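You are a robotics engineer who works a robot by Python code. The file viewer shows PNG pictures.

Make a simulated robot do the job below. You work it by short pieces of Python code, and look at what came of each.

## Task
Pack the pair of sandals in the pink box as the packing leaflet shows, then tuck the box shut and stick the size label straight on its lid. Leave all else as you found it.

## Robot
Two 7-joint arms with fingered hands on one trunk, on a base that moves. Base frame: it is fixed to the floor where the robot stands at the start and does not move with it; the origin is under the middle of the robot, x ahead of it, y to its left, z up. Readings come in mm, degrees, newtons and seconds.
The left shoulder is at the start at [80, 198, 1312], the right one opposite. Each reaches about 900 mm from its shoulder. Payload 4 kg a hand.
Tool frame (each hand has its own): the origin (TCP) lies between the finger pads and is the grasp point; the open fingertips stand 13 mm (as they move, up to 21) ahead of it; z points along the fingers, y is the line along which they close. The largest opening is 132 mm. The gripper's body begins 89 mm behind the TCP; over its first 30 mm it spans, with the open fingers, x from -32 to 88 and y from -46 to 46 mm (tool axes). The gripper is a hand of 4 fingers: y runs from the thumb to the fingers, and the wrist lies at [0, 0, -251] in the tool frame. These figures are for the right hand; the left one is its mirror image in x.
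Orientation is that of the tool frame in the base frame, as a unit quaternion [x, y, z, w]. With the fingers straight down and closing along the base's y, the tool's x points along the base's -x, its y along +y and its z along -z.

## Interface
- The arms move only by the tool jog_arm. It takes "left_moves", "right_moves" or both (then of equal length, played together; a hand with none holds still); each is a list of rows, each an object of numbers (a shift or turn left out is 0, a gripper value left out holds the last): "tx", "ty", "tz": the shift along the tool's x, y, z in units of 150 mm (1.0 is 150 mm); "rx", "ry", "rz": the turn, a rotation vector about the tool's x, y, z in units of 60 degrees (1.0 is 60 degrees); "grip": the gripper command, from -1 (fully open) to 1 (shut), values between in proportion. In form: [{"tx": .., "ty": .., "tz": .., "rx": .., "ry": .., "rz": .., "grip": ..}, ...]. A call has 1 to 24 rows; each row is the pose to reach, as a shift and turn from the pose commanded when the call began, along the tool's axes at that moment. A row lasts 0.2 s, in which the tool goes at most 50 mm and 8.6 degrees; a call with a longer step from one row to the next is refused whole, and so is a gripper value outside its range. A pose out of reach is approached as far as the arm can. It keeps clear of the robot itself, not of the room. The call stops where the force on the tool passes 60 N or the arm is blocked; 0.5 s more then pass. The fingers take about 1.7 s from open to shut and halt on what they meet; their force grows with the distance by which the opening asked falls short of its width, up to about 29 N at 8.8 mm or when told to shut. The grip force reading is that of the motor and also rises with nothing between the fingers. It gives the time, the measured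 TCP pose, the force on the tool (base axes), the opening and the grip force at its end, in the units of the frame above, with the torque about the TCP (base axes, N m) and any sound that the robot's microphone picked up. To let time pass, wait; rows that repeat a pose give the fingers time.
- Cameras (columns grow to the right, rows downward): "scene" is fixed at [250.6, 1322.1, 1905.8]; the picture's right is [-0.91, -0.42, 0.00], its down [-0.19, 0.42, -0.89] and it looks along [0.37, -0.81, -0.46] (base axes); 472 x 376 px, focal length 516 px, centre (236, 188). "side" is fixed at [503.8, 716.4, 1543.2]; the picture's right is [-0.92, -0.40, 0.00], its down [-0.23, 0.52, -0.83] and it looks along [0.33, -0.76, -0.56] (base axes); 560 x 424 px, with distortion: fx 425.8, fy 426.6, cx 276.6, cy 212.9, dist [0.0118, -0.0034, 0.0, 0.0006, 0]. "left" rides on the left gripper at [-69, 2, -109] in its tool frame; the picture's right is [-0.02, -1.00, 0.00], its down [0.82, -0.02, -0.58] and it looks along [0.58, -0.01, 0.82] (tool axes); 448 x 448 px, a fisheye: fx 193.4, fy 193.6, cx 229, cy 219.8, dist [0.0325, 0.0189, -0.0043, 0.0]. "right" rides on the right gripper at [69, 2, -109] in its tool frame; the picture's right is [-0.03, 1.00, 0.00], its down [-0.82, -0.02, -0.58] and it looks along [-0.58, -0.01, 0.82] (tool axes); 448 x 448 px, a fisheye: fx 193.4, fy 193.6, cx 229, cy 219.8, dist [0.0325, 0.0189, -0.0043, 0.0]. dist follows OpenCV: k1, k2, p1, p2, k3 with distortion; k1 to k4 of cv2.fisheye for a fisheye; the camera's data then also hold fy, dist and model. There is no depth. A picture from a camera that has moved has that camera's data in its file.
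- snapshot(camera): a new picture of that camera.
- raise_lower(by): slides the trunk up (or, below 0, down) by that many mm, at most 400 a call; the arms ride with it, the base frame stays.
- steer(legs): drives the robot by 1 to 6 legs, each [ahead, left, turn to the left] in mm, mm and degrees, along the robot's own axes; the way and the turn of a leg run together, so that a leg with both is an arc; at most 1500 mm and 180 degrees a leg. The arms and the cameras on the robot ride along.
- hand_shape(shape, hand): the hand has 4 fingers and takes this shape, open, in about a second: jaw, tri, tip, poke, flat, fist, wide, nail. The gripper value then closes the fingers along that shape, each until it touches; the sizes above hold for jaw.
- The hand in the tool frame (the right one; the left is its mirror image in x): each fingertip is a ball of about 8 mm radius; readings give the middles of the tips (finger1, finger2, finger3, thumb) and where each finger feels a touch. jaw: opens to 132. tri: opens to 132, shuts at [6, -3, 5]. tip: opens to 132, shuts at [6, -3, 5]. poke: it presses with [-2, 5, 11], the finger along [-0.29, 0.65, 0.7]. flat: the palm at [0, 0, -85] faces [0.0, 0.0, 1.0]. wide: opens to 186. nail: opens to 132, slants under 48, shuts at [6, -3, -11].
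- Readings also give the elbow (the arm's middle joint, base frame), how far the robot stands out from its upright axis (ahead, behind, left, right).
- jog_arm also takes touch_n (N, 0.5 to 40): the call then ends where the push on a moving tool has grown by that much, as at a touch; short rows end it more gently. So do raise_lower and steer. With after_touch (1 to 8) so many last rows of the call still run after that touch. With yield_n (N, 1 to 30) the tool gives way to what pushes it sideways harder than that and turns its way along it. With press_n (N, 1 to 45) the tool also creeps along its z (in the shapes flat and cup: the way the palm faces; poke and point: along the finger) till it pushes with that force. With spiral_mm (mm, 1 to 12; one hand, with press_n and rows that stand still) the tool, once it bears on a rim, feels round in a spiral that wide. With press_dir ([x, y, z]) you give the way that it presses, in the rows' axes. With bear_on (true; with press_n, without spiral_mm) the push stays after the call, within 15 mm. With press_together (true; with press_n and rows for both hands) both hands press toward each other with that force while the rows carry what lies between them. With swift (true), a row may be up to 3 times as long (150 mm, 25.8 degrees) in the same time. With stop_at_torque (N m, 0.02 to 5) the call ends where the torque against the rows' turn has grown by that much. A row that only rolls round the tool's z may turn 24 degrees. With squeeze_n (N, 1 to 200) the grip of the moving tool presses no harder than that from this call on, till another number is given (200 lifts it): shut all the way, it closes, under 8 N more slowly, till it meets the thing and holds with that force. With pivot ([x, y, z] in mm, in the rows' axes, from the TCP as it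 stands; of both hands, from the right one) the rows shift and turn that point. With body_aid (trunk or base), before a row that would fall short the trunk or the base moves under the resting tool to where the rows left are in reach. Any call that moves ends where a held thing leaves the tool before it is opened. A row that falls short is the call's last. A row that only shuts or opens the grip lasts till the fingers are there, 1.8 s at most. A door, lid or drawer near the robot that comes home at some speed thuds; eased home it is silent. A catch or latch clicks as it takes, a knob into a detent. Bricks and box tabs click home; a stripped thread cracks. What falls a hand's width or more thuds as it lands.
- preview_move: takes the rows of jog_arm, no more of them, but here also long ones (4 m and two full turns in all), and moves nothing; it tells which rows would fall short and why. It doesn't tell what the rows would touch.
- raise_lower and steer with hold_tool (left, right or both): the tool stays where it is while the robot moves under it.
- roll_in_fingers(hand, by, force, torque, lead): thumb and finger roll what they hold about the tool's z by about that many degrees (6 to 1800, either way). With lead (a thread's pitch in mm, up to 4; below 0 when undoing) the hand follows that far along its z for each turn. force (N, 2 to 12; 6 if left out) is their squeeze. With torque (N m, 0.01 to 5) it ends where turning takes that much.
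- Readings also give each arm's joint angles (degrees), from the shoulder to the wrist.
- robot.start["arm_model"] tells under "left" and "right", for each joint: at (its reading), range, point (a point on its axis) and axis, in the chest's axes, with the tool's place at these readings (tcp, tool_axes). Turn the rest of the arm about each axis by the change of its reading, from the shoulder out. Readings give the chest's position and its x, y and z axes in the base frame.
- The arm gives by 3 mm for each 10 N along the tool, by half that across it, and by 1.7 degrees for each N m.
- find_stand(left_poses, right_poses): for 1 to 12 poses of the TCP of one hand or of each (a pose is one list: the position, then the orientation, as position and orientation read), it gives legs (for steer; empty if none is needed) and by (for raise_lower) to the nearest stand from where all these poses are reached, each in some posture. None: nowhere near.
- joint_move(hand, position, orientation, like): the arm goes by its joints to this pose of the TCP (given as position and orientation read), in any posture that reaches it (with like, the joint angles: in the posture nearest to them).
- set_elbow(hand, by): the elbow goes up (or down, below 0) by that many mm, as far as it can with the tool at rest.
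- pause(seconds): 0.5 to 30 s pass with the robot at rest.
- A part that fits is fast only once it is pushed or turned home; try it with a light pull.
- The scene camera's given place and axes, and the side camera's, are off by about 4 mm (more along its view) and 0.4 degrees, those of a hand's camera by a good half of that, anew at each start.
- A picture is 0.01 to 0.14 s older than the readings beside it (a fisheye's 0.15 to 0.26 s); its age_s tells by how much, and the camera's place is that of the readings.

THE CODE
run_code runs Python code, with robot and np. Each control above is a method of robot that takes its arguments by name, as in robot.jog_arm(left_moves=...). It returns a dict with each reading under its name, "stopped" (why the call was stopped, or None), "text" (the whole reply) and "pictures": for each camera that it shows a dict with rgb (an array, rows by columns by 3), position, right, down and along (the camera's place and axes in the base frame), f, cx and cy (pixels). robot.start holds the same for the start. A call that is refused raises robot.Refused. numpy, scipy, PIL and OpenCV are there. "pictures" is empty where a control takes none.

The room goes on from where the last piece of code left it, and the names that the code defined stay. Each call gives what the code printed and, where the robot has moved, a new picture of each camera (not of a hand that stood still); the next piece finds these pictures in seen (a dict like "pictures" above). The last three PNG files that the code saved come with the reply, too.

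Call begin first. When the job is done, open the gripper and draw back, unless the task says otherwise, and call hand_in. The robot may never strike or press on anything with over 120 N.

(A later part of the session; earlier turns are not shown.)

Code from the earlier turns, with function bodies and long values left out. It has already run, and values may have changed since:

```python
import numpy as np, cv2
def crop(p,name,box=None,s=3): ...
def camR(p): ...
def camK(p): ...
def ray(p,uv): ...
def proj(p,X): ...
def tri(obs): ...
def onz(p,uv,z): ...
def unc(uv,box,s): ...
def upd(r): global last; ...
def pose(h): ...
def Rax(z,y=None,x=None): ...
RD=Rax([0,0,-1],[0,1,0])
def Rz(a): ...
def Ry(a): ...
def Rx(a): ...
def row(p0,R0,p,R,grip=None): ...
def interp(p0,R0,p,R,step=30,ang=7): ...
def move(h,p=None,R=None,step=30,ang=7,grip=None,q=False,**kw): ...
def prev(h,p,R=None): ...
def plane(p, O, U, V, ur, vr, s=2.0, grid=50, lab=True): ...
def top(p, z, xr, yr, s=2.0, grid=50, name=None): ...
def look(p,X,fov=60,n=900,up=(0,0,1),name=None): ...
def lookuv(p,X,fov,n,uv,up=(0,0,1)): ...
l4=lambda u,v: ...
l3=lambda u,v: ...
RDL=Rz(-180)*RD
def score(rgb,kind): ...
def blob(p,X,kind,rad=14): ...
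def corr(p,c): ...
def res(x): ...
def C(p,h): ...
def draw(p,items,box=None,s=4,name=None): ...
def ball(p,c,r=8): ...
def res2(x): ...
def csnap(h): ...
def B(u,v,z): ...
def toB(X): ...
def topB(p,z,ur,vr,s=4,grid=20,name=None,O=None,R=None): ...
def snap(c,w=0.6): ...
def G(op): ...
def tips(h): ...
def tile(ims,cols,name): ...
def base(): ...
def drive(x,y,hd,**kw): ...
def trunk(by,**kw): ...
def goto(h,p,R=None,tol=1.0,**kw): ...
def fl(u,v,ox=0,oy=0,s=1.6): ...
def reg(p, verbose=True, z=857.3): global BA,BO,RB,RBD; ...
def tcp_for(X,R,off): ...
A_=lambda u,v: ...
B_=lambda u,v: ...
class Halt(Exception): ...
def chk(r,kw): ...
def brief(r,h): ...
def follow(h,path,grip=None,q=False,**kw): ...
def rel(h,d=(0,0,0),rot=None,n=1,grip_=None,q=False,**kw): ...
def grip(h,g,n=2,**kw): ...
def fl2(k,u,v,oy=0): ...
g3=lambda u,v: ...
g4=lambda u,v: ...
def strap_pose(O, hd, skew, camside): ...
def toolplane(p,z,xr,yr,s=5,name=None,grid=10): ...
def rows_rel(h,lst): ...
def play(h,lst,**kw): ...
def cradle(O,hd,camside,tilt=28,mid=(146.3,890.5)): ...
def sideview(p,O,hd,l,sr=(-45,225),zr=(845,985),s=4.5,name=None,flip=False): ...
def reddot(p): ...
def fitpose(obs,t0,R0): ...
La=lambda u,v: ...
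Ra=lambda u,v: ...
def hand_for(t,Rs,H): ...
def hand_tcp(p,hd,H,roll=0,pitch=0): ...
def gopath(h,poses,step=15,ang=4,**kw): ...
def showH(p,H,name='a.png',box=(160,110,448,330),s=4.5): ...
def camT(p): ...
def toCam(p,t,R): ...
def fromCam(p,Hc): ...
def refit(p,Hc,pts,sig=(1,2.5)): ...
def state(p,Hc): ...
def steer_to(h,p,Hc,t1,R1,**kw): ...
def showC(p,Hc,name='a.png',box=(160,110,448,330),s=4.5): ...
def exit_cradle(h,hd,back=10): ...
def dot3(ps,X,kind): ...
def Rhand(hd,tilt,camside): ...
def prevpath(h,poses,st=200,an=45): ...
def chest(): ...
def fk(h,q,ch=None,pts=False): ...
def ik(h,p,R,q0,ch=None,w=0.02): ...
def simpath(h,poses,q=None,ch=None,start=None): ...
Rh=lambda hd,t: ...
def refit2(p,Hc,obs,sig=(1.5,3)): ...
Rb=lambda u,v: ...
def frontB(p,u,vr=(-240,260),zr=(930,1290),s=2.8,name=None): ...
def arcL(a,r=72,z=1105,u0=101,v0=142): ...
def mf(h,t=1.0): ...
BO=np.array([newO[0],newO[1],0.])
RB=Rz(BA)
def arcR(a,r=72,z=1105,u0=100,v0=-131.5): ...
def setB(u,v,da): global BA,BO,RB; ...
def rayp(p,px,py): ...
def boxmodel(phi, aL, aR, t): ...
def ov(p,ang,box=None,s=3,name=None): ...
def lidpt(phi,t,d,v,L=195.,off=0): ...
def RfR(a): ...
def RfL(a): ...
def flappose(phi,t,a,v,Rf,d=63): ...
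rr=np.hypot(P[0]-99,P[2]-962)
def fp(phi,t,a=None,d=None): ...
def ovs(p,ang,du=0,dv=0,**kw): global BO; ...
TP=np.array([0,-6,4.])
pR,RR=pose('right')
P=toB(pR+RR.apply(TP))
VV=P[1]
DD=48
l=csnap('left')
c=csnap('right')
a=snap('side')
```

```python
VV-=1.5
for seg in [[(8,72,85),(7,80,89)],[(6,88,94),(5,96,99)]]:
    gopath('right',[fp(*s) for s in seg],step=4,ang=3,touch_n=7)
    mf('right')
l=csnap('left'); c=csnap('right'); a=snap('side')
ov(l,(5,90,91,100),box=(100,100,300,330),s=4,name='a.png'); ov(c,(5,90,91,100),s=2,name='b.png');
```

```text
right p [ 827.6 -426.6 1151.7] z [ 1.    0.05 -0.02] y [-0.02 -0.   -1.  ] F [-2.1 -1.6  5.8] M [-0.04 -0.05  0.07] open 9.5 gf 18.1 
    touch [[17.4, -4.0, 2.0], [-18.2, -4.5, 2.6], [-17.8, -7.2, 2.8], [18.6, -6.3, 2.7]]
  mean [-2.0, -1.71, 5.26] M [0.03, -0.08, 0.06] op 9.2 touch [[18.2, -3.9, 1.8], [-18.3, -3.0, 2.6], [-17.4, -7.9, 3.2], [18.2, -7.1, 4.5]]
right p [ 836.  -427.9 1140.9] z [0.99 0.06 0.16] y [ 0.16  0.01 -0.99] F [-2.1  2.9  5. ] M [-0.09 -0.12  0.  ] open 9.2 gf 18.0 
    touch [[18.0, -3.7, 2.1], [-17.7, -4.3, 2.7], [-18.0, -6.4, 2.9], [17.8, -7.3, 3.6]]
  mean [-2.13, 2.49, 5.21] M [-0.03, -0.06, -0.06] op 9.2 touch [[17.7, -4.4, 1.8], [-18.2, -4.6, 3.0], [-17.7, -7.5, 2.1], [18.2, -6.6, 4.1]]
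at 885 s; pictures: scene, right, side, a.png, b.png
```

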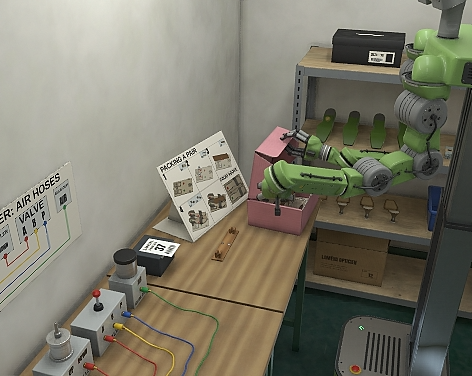

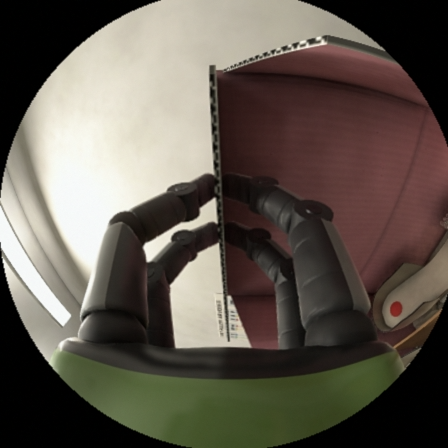

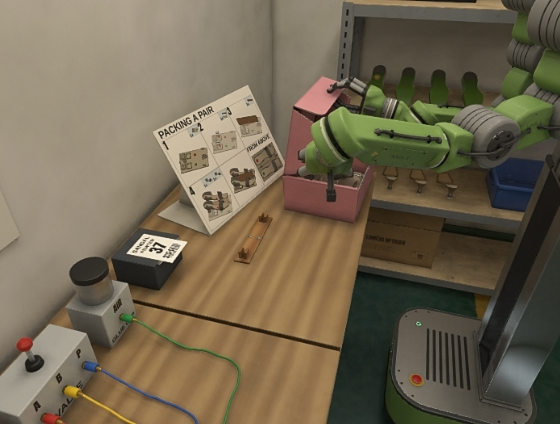

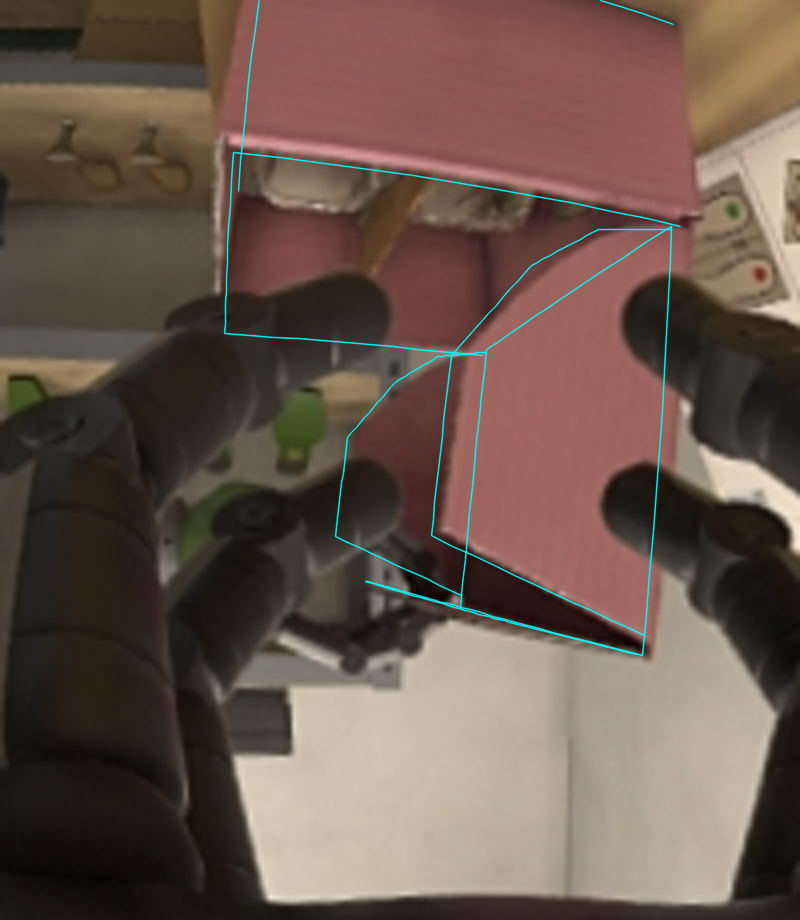

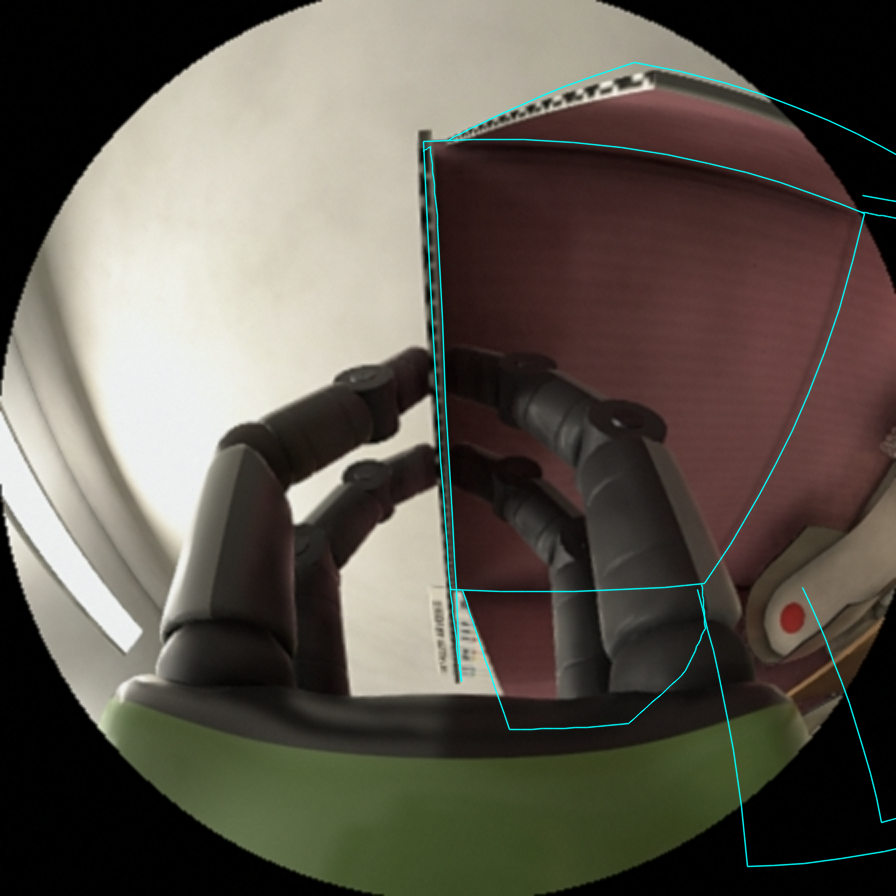

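```python
VV+=0.7
gopath('right',[fp(5,102,103)],step=3,ang=3,touch_n=7); mf('right')
for s in [(5,94,100),(5,86,94),(5,78,87),(5,72,82)]:
    gopath('right',[fp(*s)],step=4,ang=3); print(s); mf('right')
```

```text
right p [ 838.4 -427.6 1134.8] z [0.97 0.05 0.23] y [ 0.23  0.01 -0.97] F [-1.8 -0.4  4.7] M [-0.04 -0.1   0.05] open 8.9 gf 17.6 
    touch [[18.0, -4.1, 2.3], [-18.1, -4.0, 2.5], [-17.4, -6.8, 3.6], [19.0, -7.0, 3.4]]
  mean [-2.15, -0.06, 5.01] M [-0.03, -0.06, 0.0] op 8.9 touch [[18.1, -3.3, 1.5], [-17.3, -4.4, 3.6], [-18.2, -6.8, 3.4], [19.3, -7.0, 3.5]]
right p [ 835.3 -426.6 1140.5] z [0.98 0.05 0.17] y [ 0.17  0.01 -0.99] F [-1.7  1.8  3. ] M [-0.04  0.    0.04] open 8.8 gf 18.3 
    touch [[18.1, -3.4, 2.2], [-18.5, -3.8, 3.3], [-18.7, -7.1, 2.3], [18.5, -7.3, 3.7]]
(5, 94, 100)
  mean [-0.9, -0.99, 3.06] M [-0.01, -0.02, 0.08] op 9.0 touch [[18.1, -4.0, 1.7], [-17.5, -4.0, 3.3], [-17.7, -6.9, 3.1], [19.0, -7.0, 4.9]]
right p [ 834.6 -426.9 1148.9] z [1.   0.05 0.07] y [ 0.07  0.   -1.  ] F [-0.9 -0.6  1.8] M [-0.01 -0.02  0.06] open 8.7 gf 18.3 
    touch [[17.5, -3.5, 1.8], [-17.8, -4.3, 2.6], [-17.3, -6.8, 3.4], [19.0, -6.5, 3.9]]
(5, 86, 94)
  mean [-0.73, 0.19, 1.22] M [-0.06, 0.01, 0.04] op 8.6 touch [[17.9, -3.2, 1.7], [-18.3, -4.3, 2.0], [-17.6, -6.8, 2.4], [17.5, -7.3, 5.0]]
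right p [ 835.4 -426.3 1156.5] z [ 1.    0.05 -0.05] y [-0.05 -0.   -1.  ] F [-0.3 -0.2  0.1] M [-0.02 -0.05  0.06] open 8.5 gf 18.4 
    touch [[17.7, -3.9, 1.9], [-17.5, -3.8, 3.5], [-18.4, -7.2, 2.6], [18.1, -6.7, 4.4]]
(5, 78, 87)
  mean [-0.1, -0.58, 0.64] M [-0.05, 0.01, 0.05] op 8.5 touch [[17.1, -3.5, 2.3], [-17.4, -3.9, 2.7], [-17.4, -7.8, 3.2], [19.1, -7.4, 3.7]]
right p [ 835.5 -426.5 1160.4] z [ 0.99  0.05 -0.14] y [-0.14 -0.   -0.99] F [-0.3  2.1  0.9] M [-0.03  0.04  0.06] open 8.4 gf 17.6 
    touch [[18.1, -4.4, 2.7], [-17.9, -5.4, 2.6], [-18.4, -7.2, 3.6], [18.0, -7.0, 4.0]]
(5, 72, 82)
  mean [-0.47, 1.49, 0.42] M [-0.04, 0.01, 0.03] op 8.4 touch [[19.0, -4.0, 1.8], [-17.9, -4.3, 3.1], [-18.5, -6.8, 3.0], [18.1, -7.3, 3.5]]
at 894 s; pictures: scene, right, side
```

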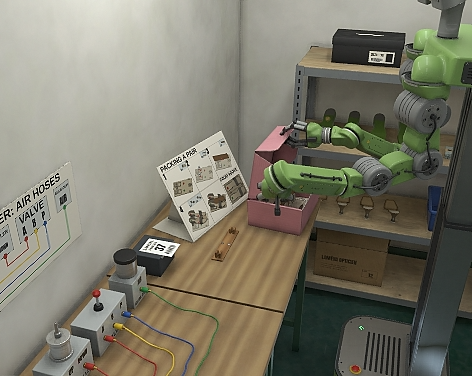

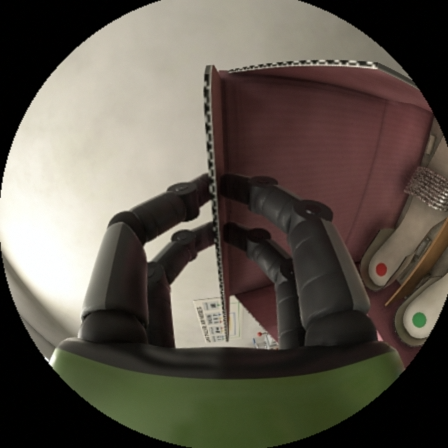

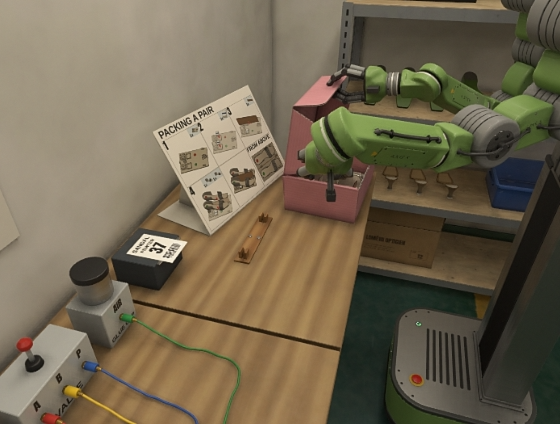

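```python
grip('right',G(36),n=3)
pR,RR=pose('right')
prevpath('right',[(pR+RR.apply([0,0,-65]),RR)])
gopath('right',[(pR+RR.apply([0,0,-65]),RR)],step=12,touch_n=3)
l=csnap('left'); c=csnap('right'); a=snap('side')
ov(l,(3,90,91,76),box=(100,100,300,330),s=4,name='a.png'); ov(c,(3,90,91,76),s=2,name='b.png');
r=robot.pause(seconds=.5); print(r['right_joint angles'],r['right_elbow'],chest()[0])
```

```text
right p [ 835.9 -426.9 1160.7] z [ 0.99  0.05 -0.14] y [-0.14 -0.   -0.99] F [ 0.6 -0.2  0.1] M [ 0.   -0.02 -0.02] open 36.6 gf 0.1 
[1] every row is in reach
right p [ 771.2 -431.6 1171.4] z [ 0.99  0.05 -0.14] y [-0.14 -0.   -0.99] F [0.2 0.9 0.1] M [ 0.01 -0.01  0.02] open 36.7 gf 0.0 
[-45.8, -37.4, 31.8, 123.0, 99.7, 70.3, 32.6] [345.1, -673.8, 1098.0] [ 296.8 -419.7 1402.3]
at 902 s; pictures: scene, right, side, a.png, b.png
```

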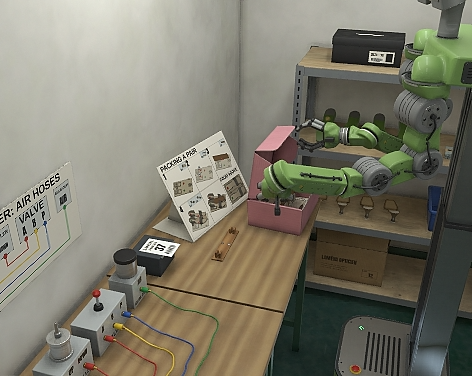

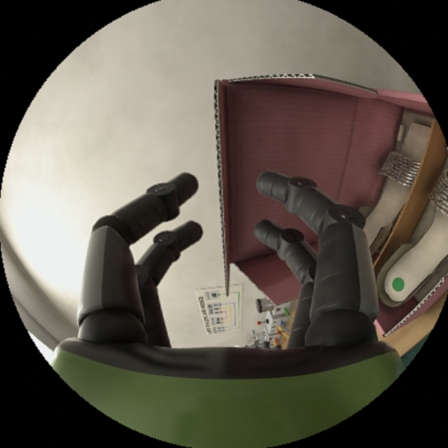

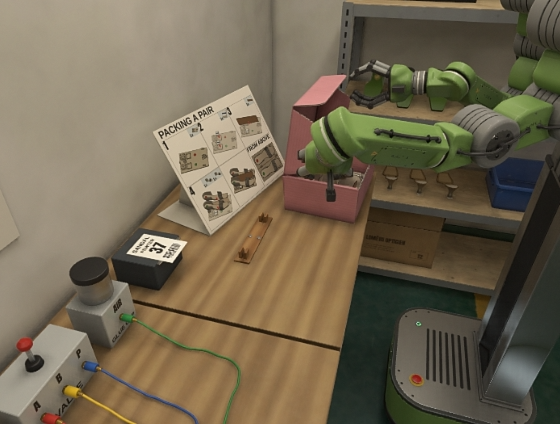

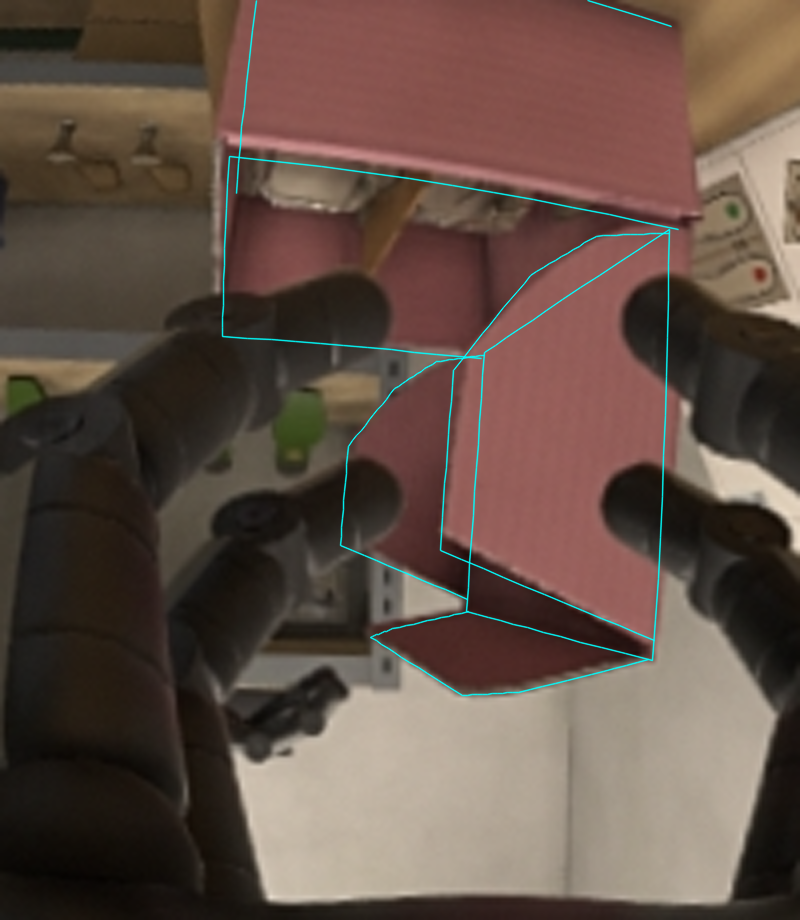

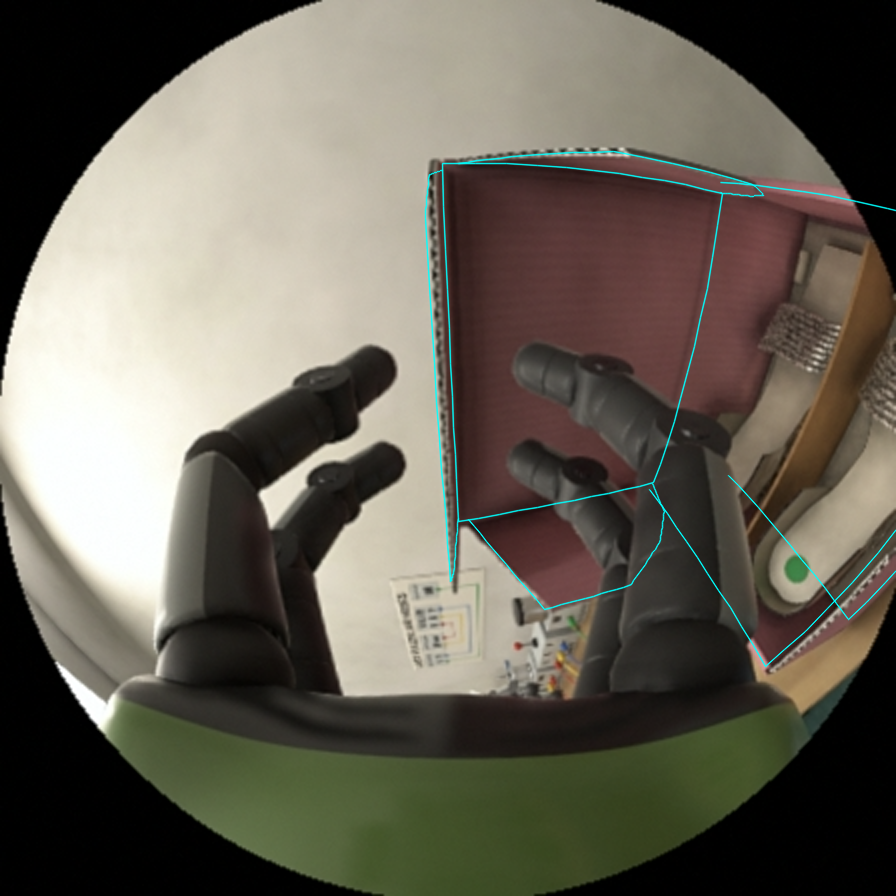

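```python
def RpR(a): return RB*Ry(-a)*RD
RDLb=RB*RDL
pathR=[(B(-70,-110,1170),RB*Rz(10)*Ry(-65)*Rz(50)*RD),(B(-120,-130,1130),RB*Ry(-45)*Rz(10)*RD),(B(-180,-130,1060),RpR(30))]
prevpath('right',pathR+[(B(-150,-40,1030),RpR(30)),(B(-115,-40,985),RpR(30)),(B(-115,-40,965),RpR(30))])
prevpath('right',pathR+[(B(-150,-40,1030),RpR(45)),(B(-115,-40,985),RpR(45)),(B(-115,-40,965),RpR(45))])
def lidback(phi,s,v,off=10.5):
    ph=np.radians(phi)
    return B(100-s*np.sin(ph)+off*np.cos(ph)+18,v,962+s*np.cos(ph)+off*np.sin(ph)+5)
pathL=[(B(20,300,1120),RB*Rz(-45)*RDL),(B(140,280,1135),RDLb),(B(140,10,1135),RDLb)]
prevpath('left',pathL+[(lidback(ph,170,10),RDLb) for ph in range(5,81,10)]+[(B(60,10,1080),RDLb),(B(140,10,1020),RDLb),(B(135,10,945),RDLb)])
```

```text
[1, 3, 4, 5, 6, 7] every row is in reach
[1, 3, 4, 5, 6, 7] every row is in reach
[2, 4, 6, 7, 8, 9, 10, 11, 12, 13, 14, 15, 16, 17] left hand would fall short: row 14 (row 14: the arm would meet the other arm; short by 16.0 mm and 0.0 degrees; another posture of the arm reaches the last pose; with body_aid the robot looks for a place from which the rows are in reach)
at 902 s; pictures: scene, side
```

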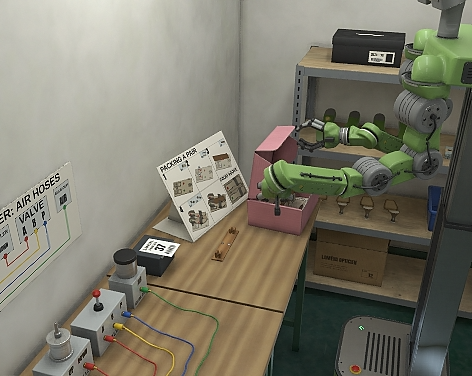

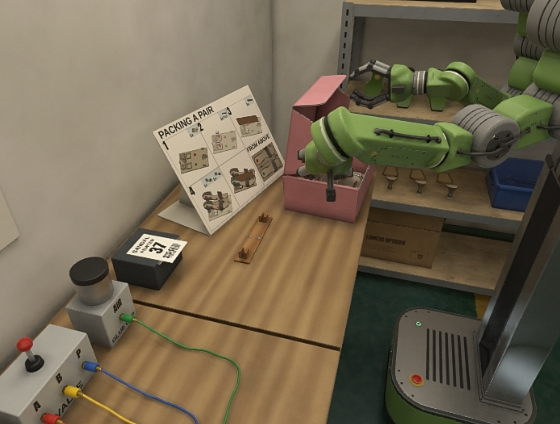

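```python
pathR=[(B(-60,-150,1175),RB*Ry(-65)*Rz(85)*RD),(B(-50,-260,1130),RB*Ry(-35)*Rz(80)*RD),(B(-20,-290,1020),RB*Ry(-5)*Rz(80)*RD)]
prevpath('right',pathR)
gopath('right',pathR,step=25,ang=7)
c=csnap('right'); ov(c,(3,90,91,76),s=2,name='b.png');
```

```text
[1, 2, 3] every row is in reach
right p [ 753.  -576.4 1157.5] z [ 0.81  0.03 -0.58] y [-0.58  0.09 -0.81] F [-0.1  0.2 -0.2] M [-0.01  0.   -0.02] open 36.7 gf 0.0 STOP: stopped in row 9 (right hand): the arm was blocked (arm near the robot's body); the commanded pose is now the 
Traceback (most recent call last):
  File "code144", line 3, in <module>
    gopath('right',pathR,step=25,ang=7)
    ~~~~~~^^^^^^^^^^^^^^^^^^^^^^^^^^^^^
  File "code76", line 18, in gopath
    return follow(h,path,**kw)
  File "code39", line 19, in follow
    chk(r,kw)
    ~~~^^^^^^
  File "code39", line 5, in chk
    raise Halt(r['stopped'] or [l for l in r['text'].split('\n') if 'out of reach' in l])
Halt: stopped in row 9 (right hand): the arm was blocked (arm near the robot's body); the commanded pose is now the measured one
at 904 s; pictures: scene, right, side
```

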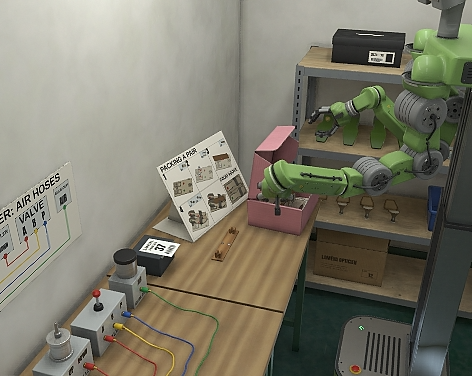

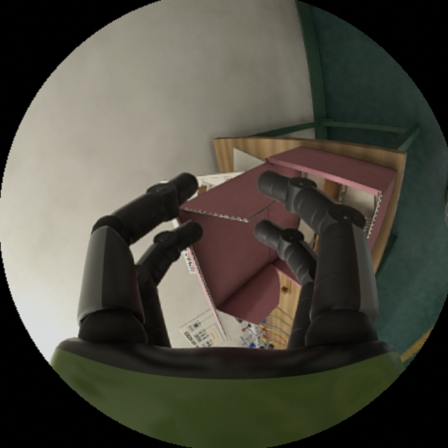

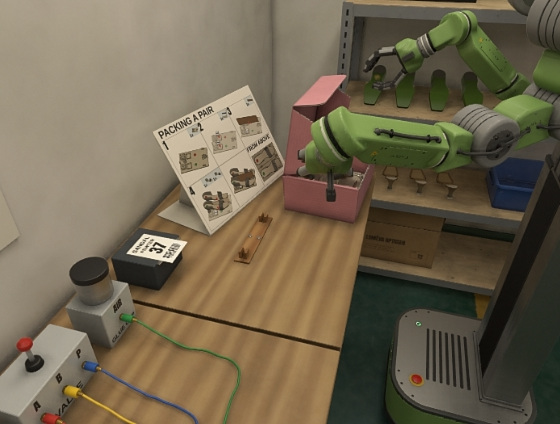

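```python
r=robot.pause(seconds=.5); print(r['right_joint angles'],r['right_elbow'],chest()[0],toB(pose('right')[0]))
pR,RR=pose('right')
pathR=[(B(-20,-230,1140),RR),(B(50,-280,1100),RB*Ry(-40)*Rz(82)*RD),(B(40,-290,1020),RB*Ry(-10)*Rz(80)*RD)]
prevpath('right',pathR)
gopath('right',pathR,step=20,ang=5)
r=robot.pause(seconds=.5); print(r['right_joint angles'],r['right_elbow'],chest()[0],toB(pose('right')[0]))
```

```text
[-1.3, -52.3, 51.2, 132.1, 147.9, 91.8, -16.1] [298.6, -622.3, 1130.6] [ 294.5 -419.6 1401.8] [ -58.56 -189.17 1157.5 ]
[1, 2, 3] every row is in reach
right p [ 763.  -586.4 1151.1] z [ 0.81  0.04 -0.59] y [-0.59  0.09 -0.81] F [-0.8  0.7 -0.2] M [-0.02  0.01  0.02] open 36.7 gf 0.0 STOP: stopped in row 3 (right hand): the arm was blocked (arm near the robot's body); the commanded pose is now the 
Traceback (most recent call last):
  File "code145", line 5, in <module>
    gopath('right',pathR,step=20,ang=5)
    ~~~~~~^^^^^^^^^^^^^^^^^^^^^^^^^^^^^
  File "code76", line 18, in gopath
    return follow(h,path,**kw)
  File "code39", line 19, in follow
    chk(r,kw)
    ~~~^^^^^^
  File "code39", line 5, in chk
    raise Halt(r['stopped'] or [l for l in r['text'].split('\n') if 'out of reach' in l])
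Halt: stopped in row 3 (right hand): the arm was blocked (arm near the robot's body); the commanded pose is now the measured one
at 906 s; pictures: scene, right, side
```

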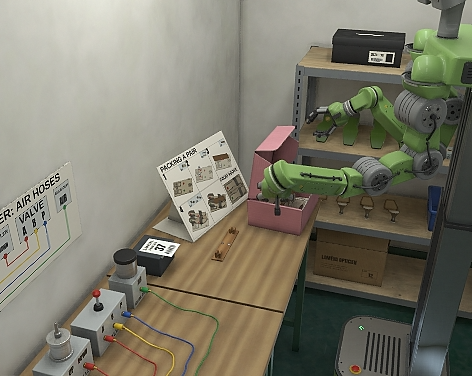

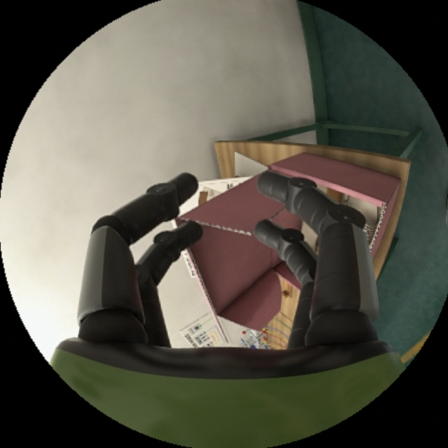

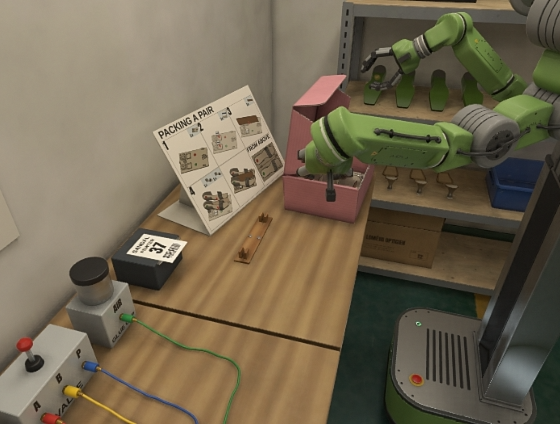

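```python
r=robot.steer(legs=[[-110,0,0]],hold_tool='right'); print(r['stopped']); upd(r)
print(r['right_joint angles'],r['right_elbow'],chest()[0],toB(pose('right')[0]),base())
```

```text
None
[1.7, -29.1, 54.9, 106.7, 149.7, 93.6, -19.3] [310.6, -618.1, 1120.6] [ 186.4 -433.6 1402. ] [ -46.9  -199.98 1151.6 ] [ 184.  -438.9    7. ]
at 909 s; pictures: scene, left, side
```

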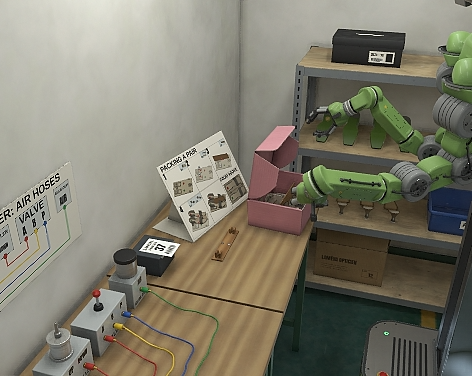

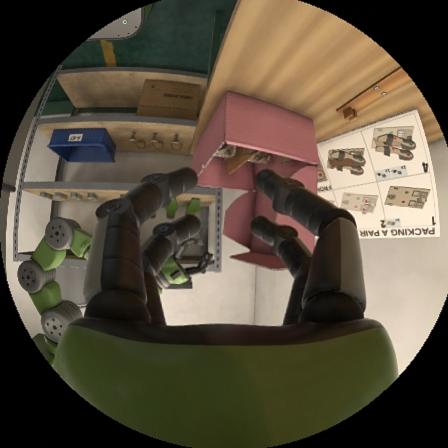

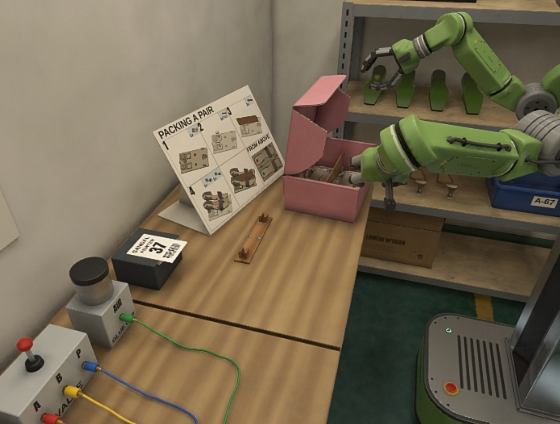

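```python
r=robot.set_elbow(hand='right',by=150); upd(r); print(r['stopped'],r['right_joint angles'],r['right_elbow'])
pathR=[(B(-40,-270,1100),RB*Ry(-35)*Rz(80)*RD),(B(-30,-290,1020),RB*Ry(-10)*Rz(75)*RD)]
prevpath('right',pathR)
gopath('right',pathR,step=20,ang=5)
pathL=[(B(-100,330,1120),RB*Ry(-15)*Rx(-20)*Rz(-50)*RDL),(B(10,320,1120),RB*Ry(-10)*Rz(-20)*RDL)]
prevpath('left',pathL)
gopath('left',pathL,step=25,ang=6)
r=robot.pause(seconds=.5); print(r['right_joint angles'],r['right_elbow'],r['left_joint angles'],r['left_elbow'],chest()[0])
```

```text
None [1.7, -50.9, 80.3, 86.7, 157.2, 72.9, -10.8] [269.4, -621.7, 1197.3]
[1, 2] every row is in reach
right p [ 785.8 -675.1 1019.3] z [ 0.18  0.01 -0.98] y [-0.96  0.21 -0.17] F [ 0.  -0.3 -0.9] M [ 0.    0.03 -0.05] open 36.7 gf 0.1 
[1, 2] every row is in reach
left p [ 794.3  -66.1 1118.5] z [ 0.18  0.01 -0.98] y [-0.28 -0.96 -0.06] F [-0.5  0.  -0.1] M [-0.02  0.    0.  ] open 36.3 gf 0.0 
[14.2, -4.2, 70.2, 43.1, 139.4, 122.7, -37.3] [441.8, -641.9, 1200.4] [10.8, 24.4, 59.6, 31.6, 52.1, -133.7, -74.2] [469.5, -155.9, 1268.2] [ 188.  -433.  1403.5]
at 918 s; pictures: scene, right, left, side
```

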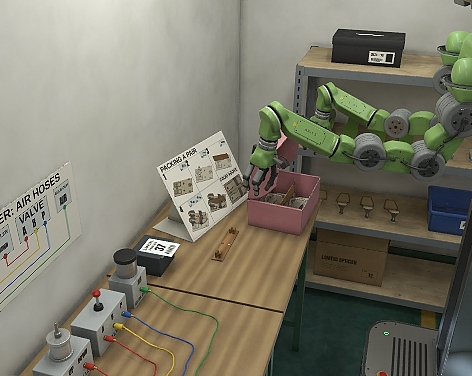

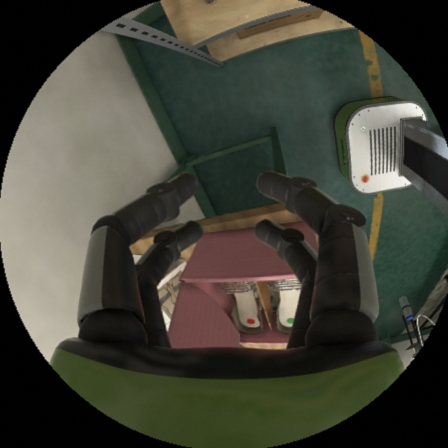

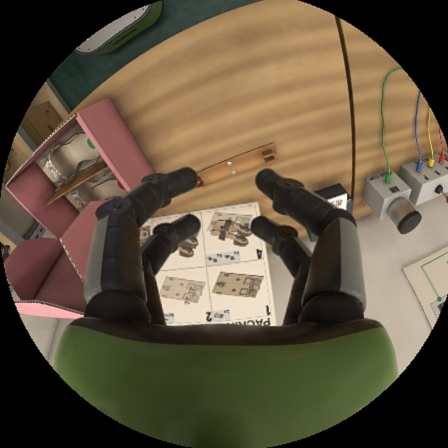

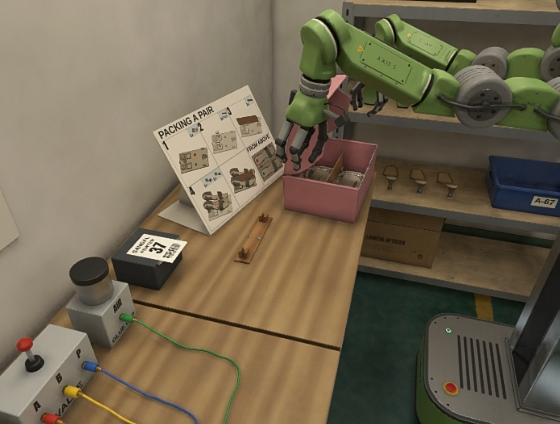

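```python
def drive2(x,y,hd,hold=None):
    b=base(); d=Rz(-b[2]).apply([x-b[0],y-b[1],0])
    legs=[[float(d[0]),float(d[1]),0.]]
    if abs(hd-b[2])>0.5: legs.append([0.,0.,float(hd-b[2])])
    kw={'hold_tool':hold} if hold else {}
    r=robot.steer(legs=legs,**kw); upd(r); print('drive',r['stopped'],base(),chest()[0])
    return r
r=drive2(245,-425,-12,'both')
print(toB(pose('left')[0]),toB(pose('right')[0]))
pathL=[(B(80,290,1135),RDLb),(B(140,260,1135),RDLb),(B(140,10,1135),RDLb)]
prevpath('left',pathL+[(lidback(ph,170,10),RDLb) for ph in range(5,81,10)]+[(B(60,10,1080),RDLb),(B(140,10,1020),RDLb),(B(135,10,945),RDLb)])
prevpath('right',[(B(-120,-230,1060),RB*Ry(-25)*Rz(30)*RD),(B(-180,-130,1060),RpR(30)),(B(-150,-20,1030),RpR(30)),(B(-115,-20,985),RpR(30)),(B(-115,-20,965),RpR(30))])
```

```text
drive None [ 244.7 -418.1  -12.3] [ 250.3 -419.7 1402.7]
[   8.45  322.16 1117.5 ] [ -26.96 -289.13 1017.6 ]
[1, 2, 4, 5, 6, 7, 8, 9, 10, 11, 12, 13, 14, 15] every row is in reach
[2, 3, 4, 5, 6] every row is in reach
at 923 s; pictures: scene, side
```

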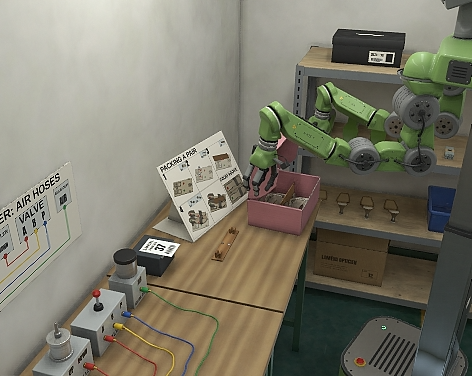

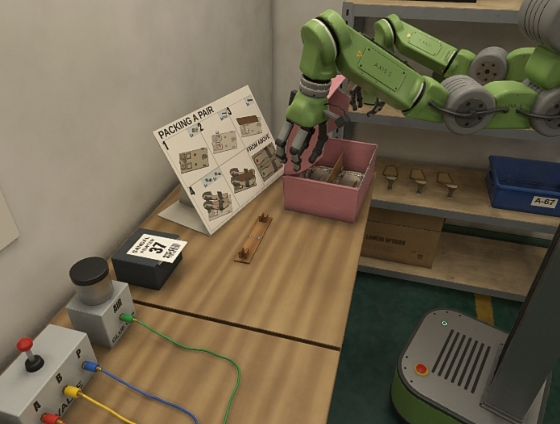

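```python
gopath('left',pathL[:2],step=25,ang=6,grip=G(70))
gopath('left',pathL[2:],step=15,touch_n=3)
gopath('left',[(lidback(ph,170,10),RDLb) for ph in range(3,36,4)],step=10,touch_n=4)
mf('left')
l=csnap('left'); c=csnap('right'); a=snap('side')
ov(l,(35,90,91,76),s=2,name='a.png'); ov(c,(35,90,91,76),box=(130,180,350,360),s=4,name='b.png');ov(a,(35,90,91,76),box=(250,30,420,230),s=5,name='c.png');
```

```text
left p [ 928.7 -117.  1136.2] z [-0. -0. -1.] y [ 0.05 -1.   -0.  ] F [ 0.3 -0.8  0.4] M [-0.04  0.    0.01] open 70.1 gf 0.1 
left p [ 941.  -367.7 1135. ] z [-0. -0. -1.] y [ 0.05 -1.   -0.  ] F [ 0.4  0.7 -0.1] M [ 0.02 -0.03 -0.03] open 70.1 gf 0.0 
left p [ 829.1 -374.1 1111.9] z [ 0.  0. -1.] y [ 0.05 -1.   -0.  ] F [1.1 0.4 1.3] M [-0.05 -0.01  0.06] open 69.8 gf 0.0 
    touch [[-23.1, 43.9, 13.3], None, None, None]
  mean [1.31, 0.08, 0.27] M [-0.03, 0.01, 0.01] op 69.9 touch [[-23.3, 45.1, 13.8], None, None, None]
at 944 s; pictures: scene, left, side, a.png, b.png, c.png
```

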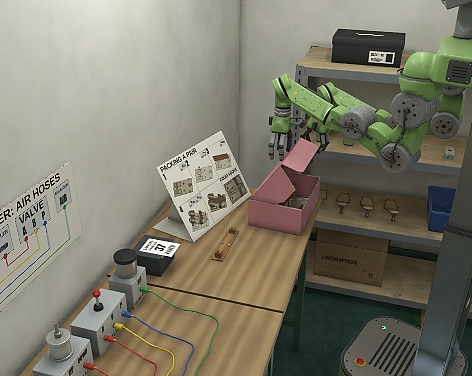

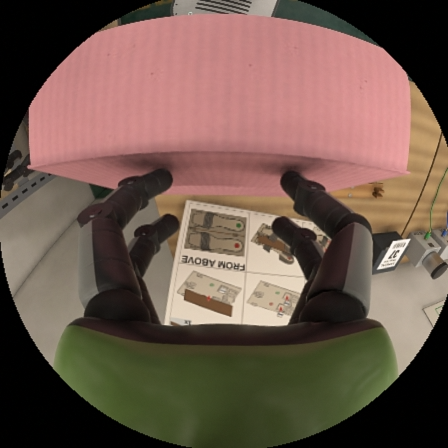

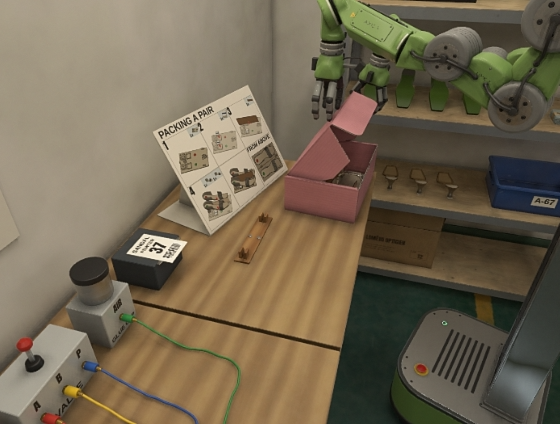

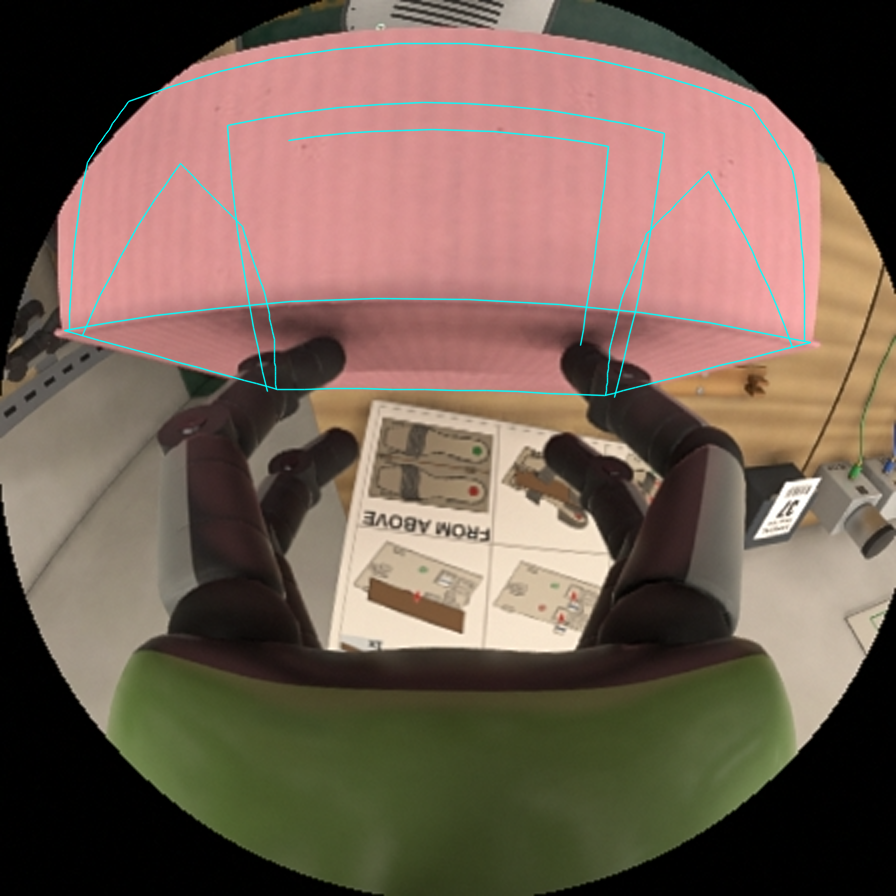

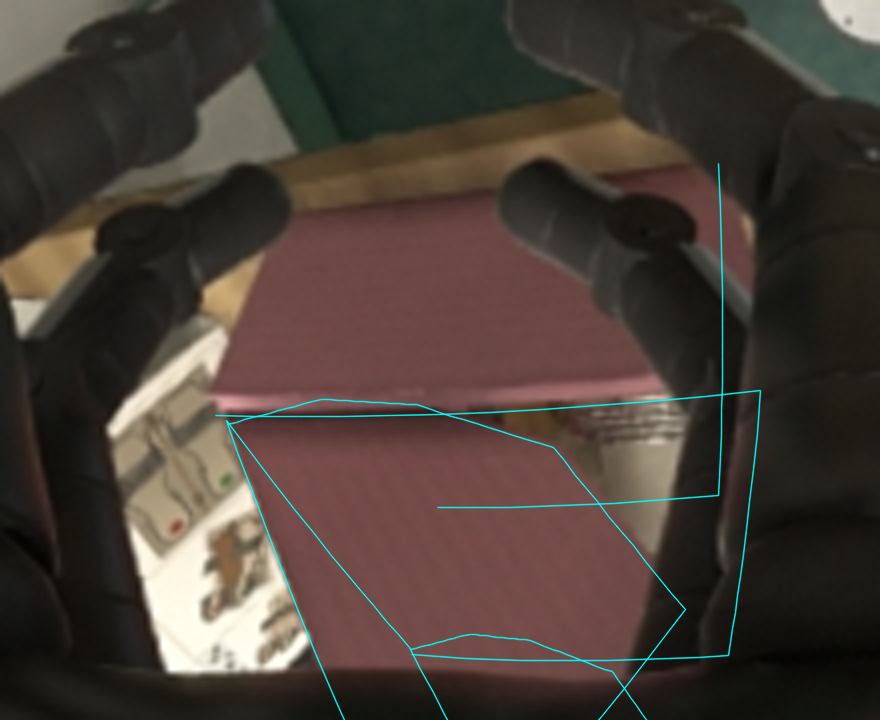

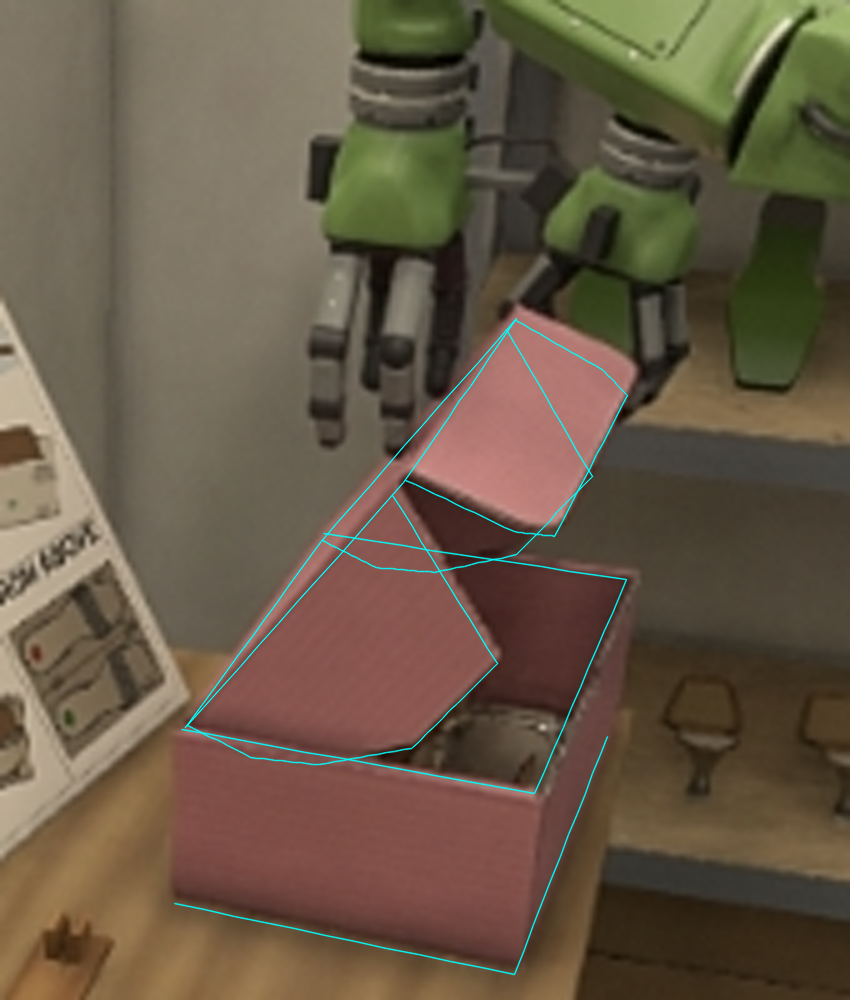

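```python
def lidback2(phi,s,v): return lidback(phi,s,v)+RB.apply([-3,0,0])
for a0,a1 in [(38,50),(53,62),(65,74)]:
    gopath('left',[(lidback2(ph,168,10),RDLb) for ph in range(a0,a1+1,3)],step=10,touch_n=3)
    mf('left')
l=csnap('left'); c=csnap('right'); a=snap('side')
ov(l,(74,90,91,76),s=2,name='a.png'); ov(c,(74,90,91,76),box=(130,180,350,360),s=4,name='b.png');ov(a,(74,90,91,76),box=(250,30,420,230),s=5,name='c.png');
```

```text
left p [ 795.3 -374.5 1083. ] z [ 0.  0. -1.] y [ 0.05 -1.    0.  ] F [1.1 0.1 0.5] M [-0.03  0.05  0.05] open 69.9 gf 0.1 
    touch [[-22.3, 43.9, 14.2], None, None, None]
  mean [0.79, -0.18, 0.83] M [-0.04, -0.03, 0.06] op 69.9 touch [[-22.8, 43.6, 13.9], None, None, None]
left p [ 772.8 -376.1 1055.8] z [-0. -0. -1.] y [ 0.05 -1.    0.  ] F [-0.7  0.9  0.3] M [-0.09  0.01  0.01] open 69.9 gf 0.0 
    touch [[-23.2, 43.9, 14.4], None, None, None]
  mean [0.47, 0.23, 0.96] M [-0.02, 0.02, -0.01] op 69.9 touch [[-23.1, 44.3, 13.9], None, None, None]
left p [ 757.2 -376.  1022. ] z [ 0.  0. -1.] y [ 0.05 -1.    0.  ] F [ 0.  -0.5  1.1] M [-0.05  0.    0.03] open 70.0 gf 0.0 
    touch [[-24.0, 44.6, 13.9], None, None, None]
  mean [0.32, -0.15, 0.88] M [-0.05, 0.04, 0.02] op 70.0 touch [[-23.3, 44.0, 15.0], None, None, None]
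at 956 s; pictures: scene, left, side, a.png, b.png, c.png
```

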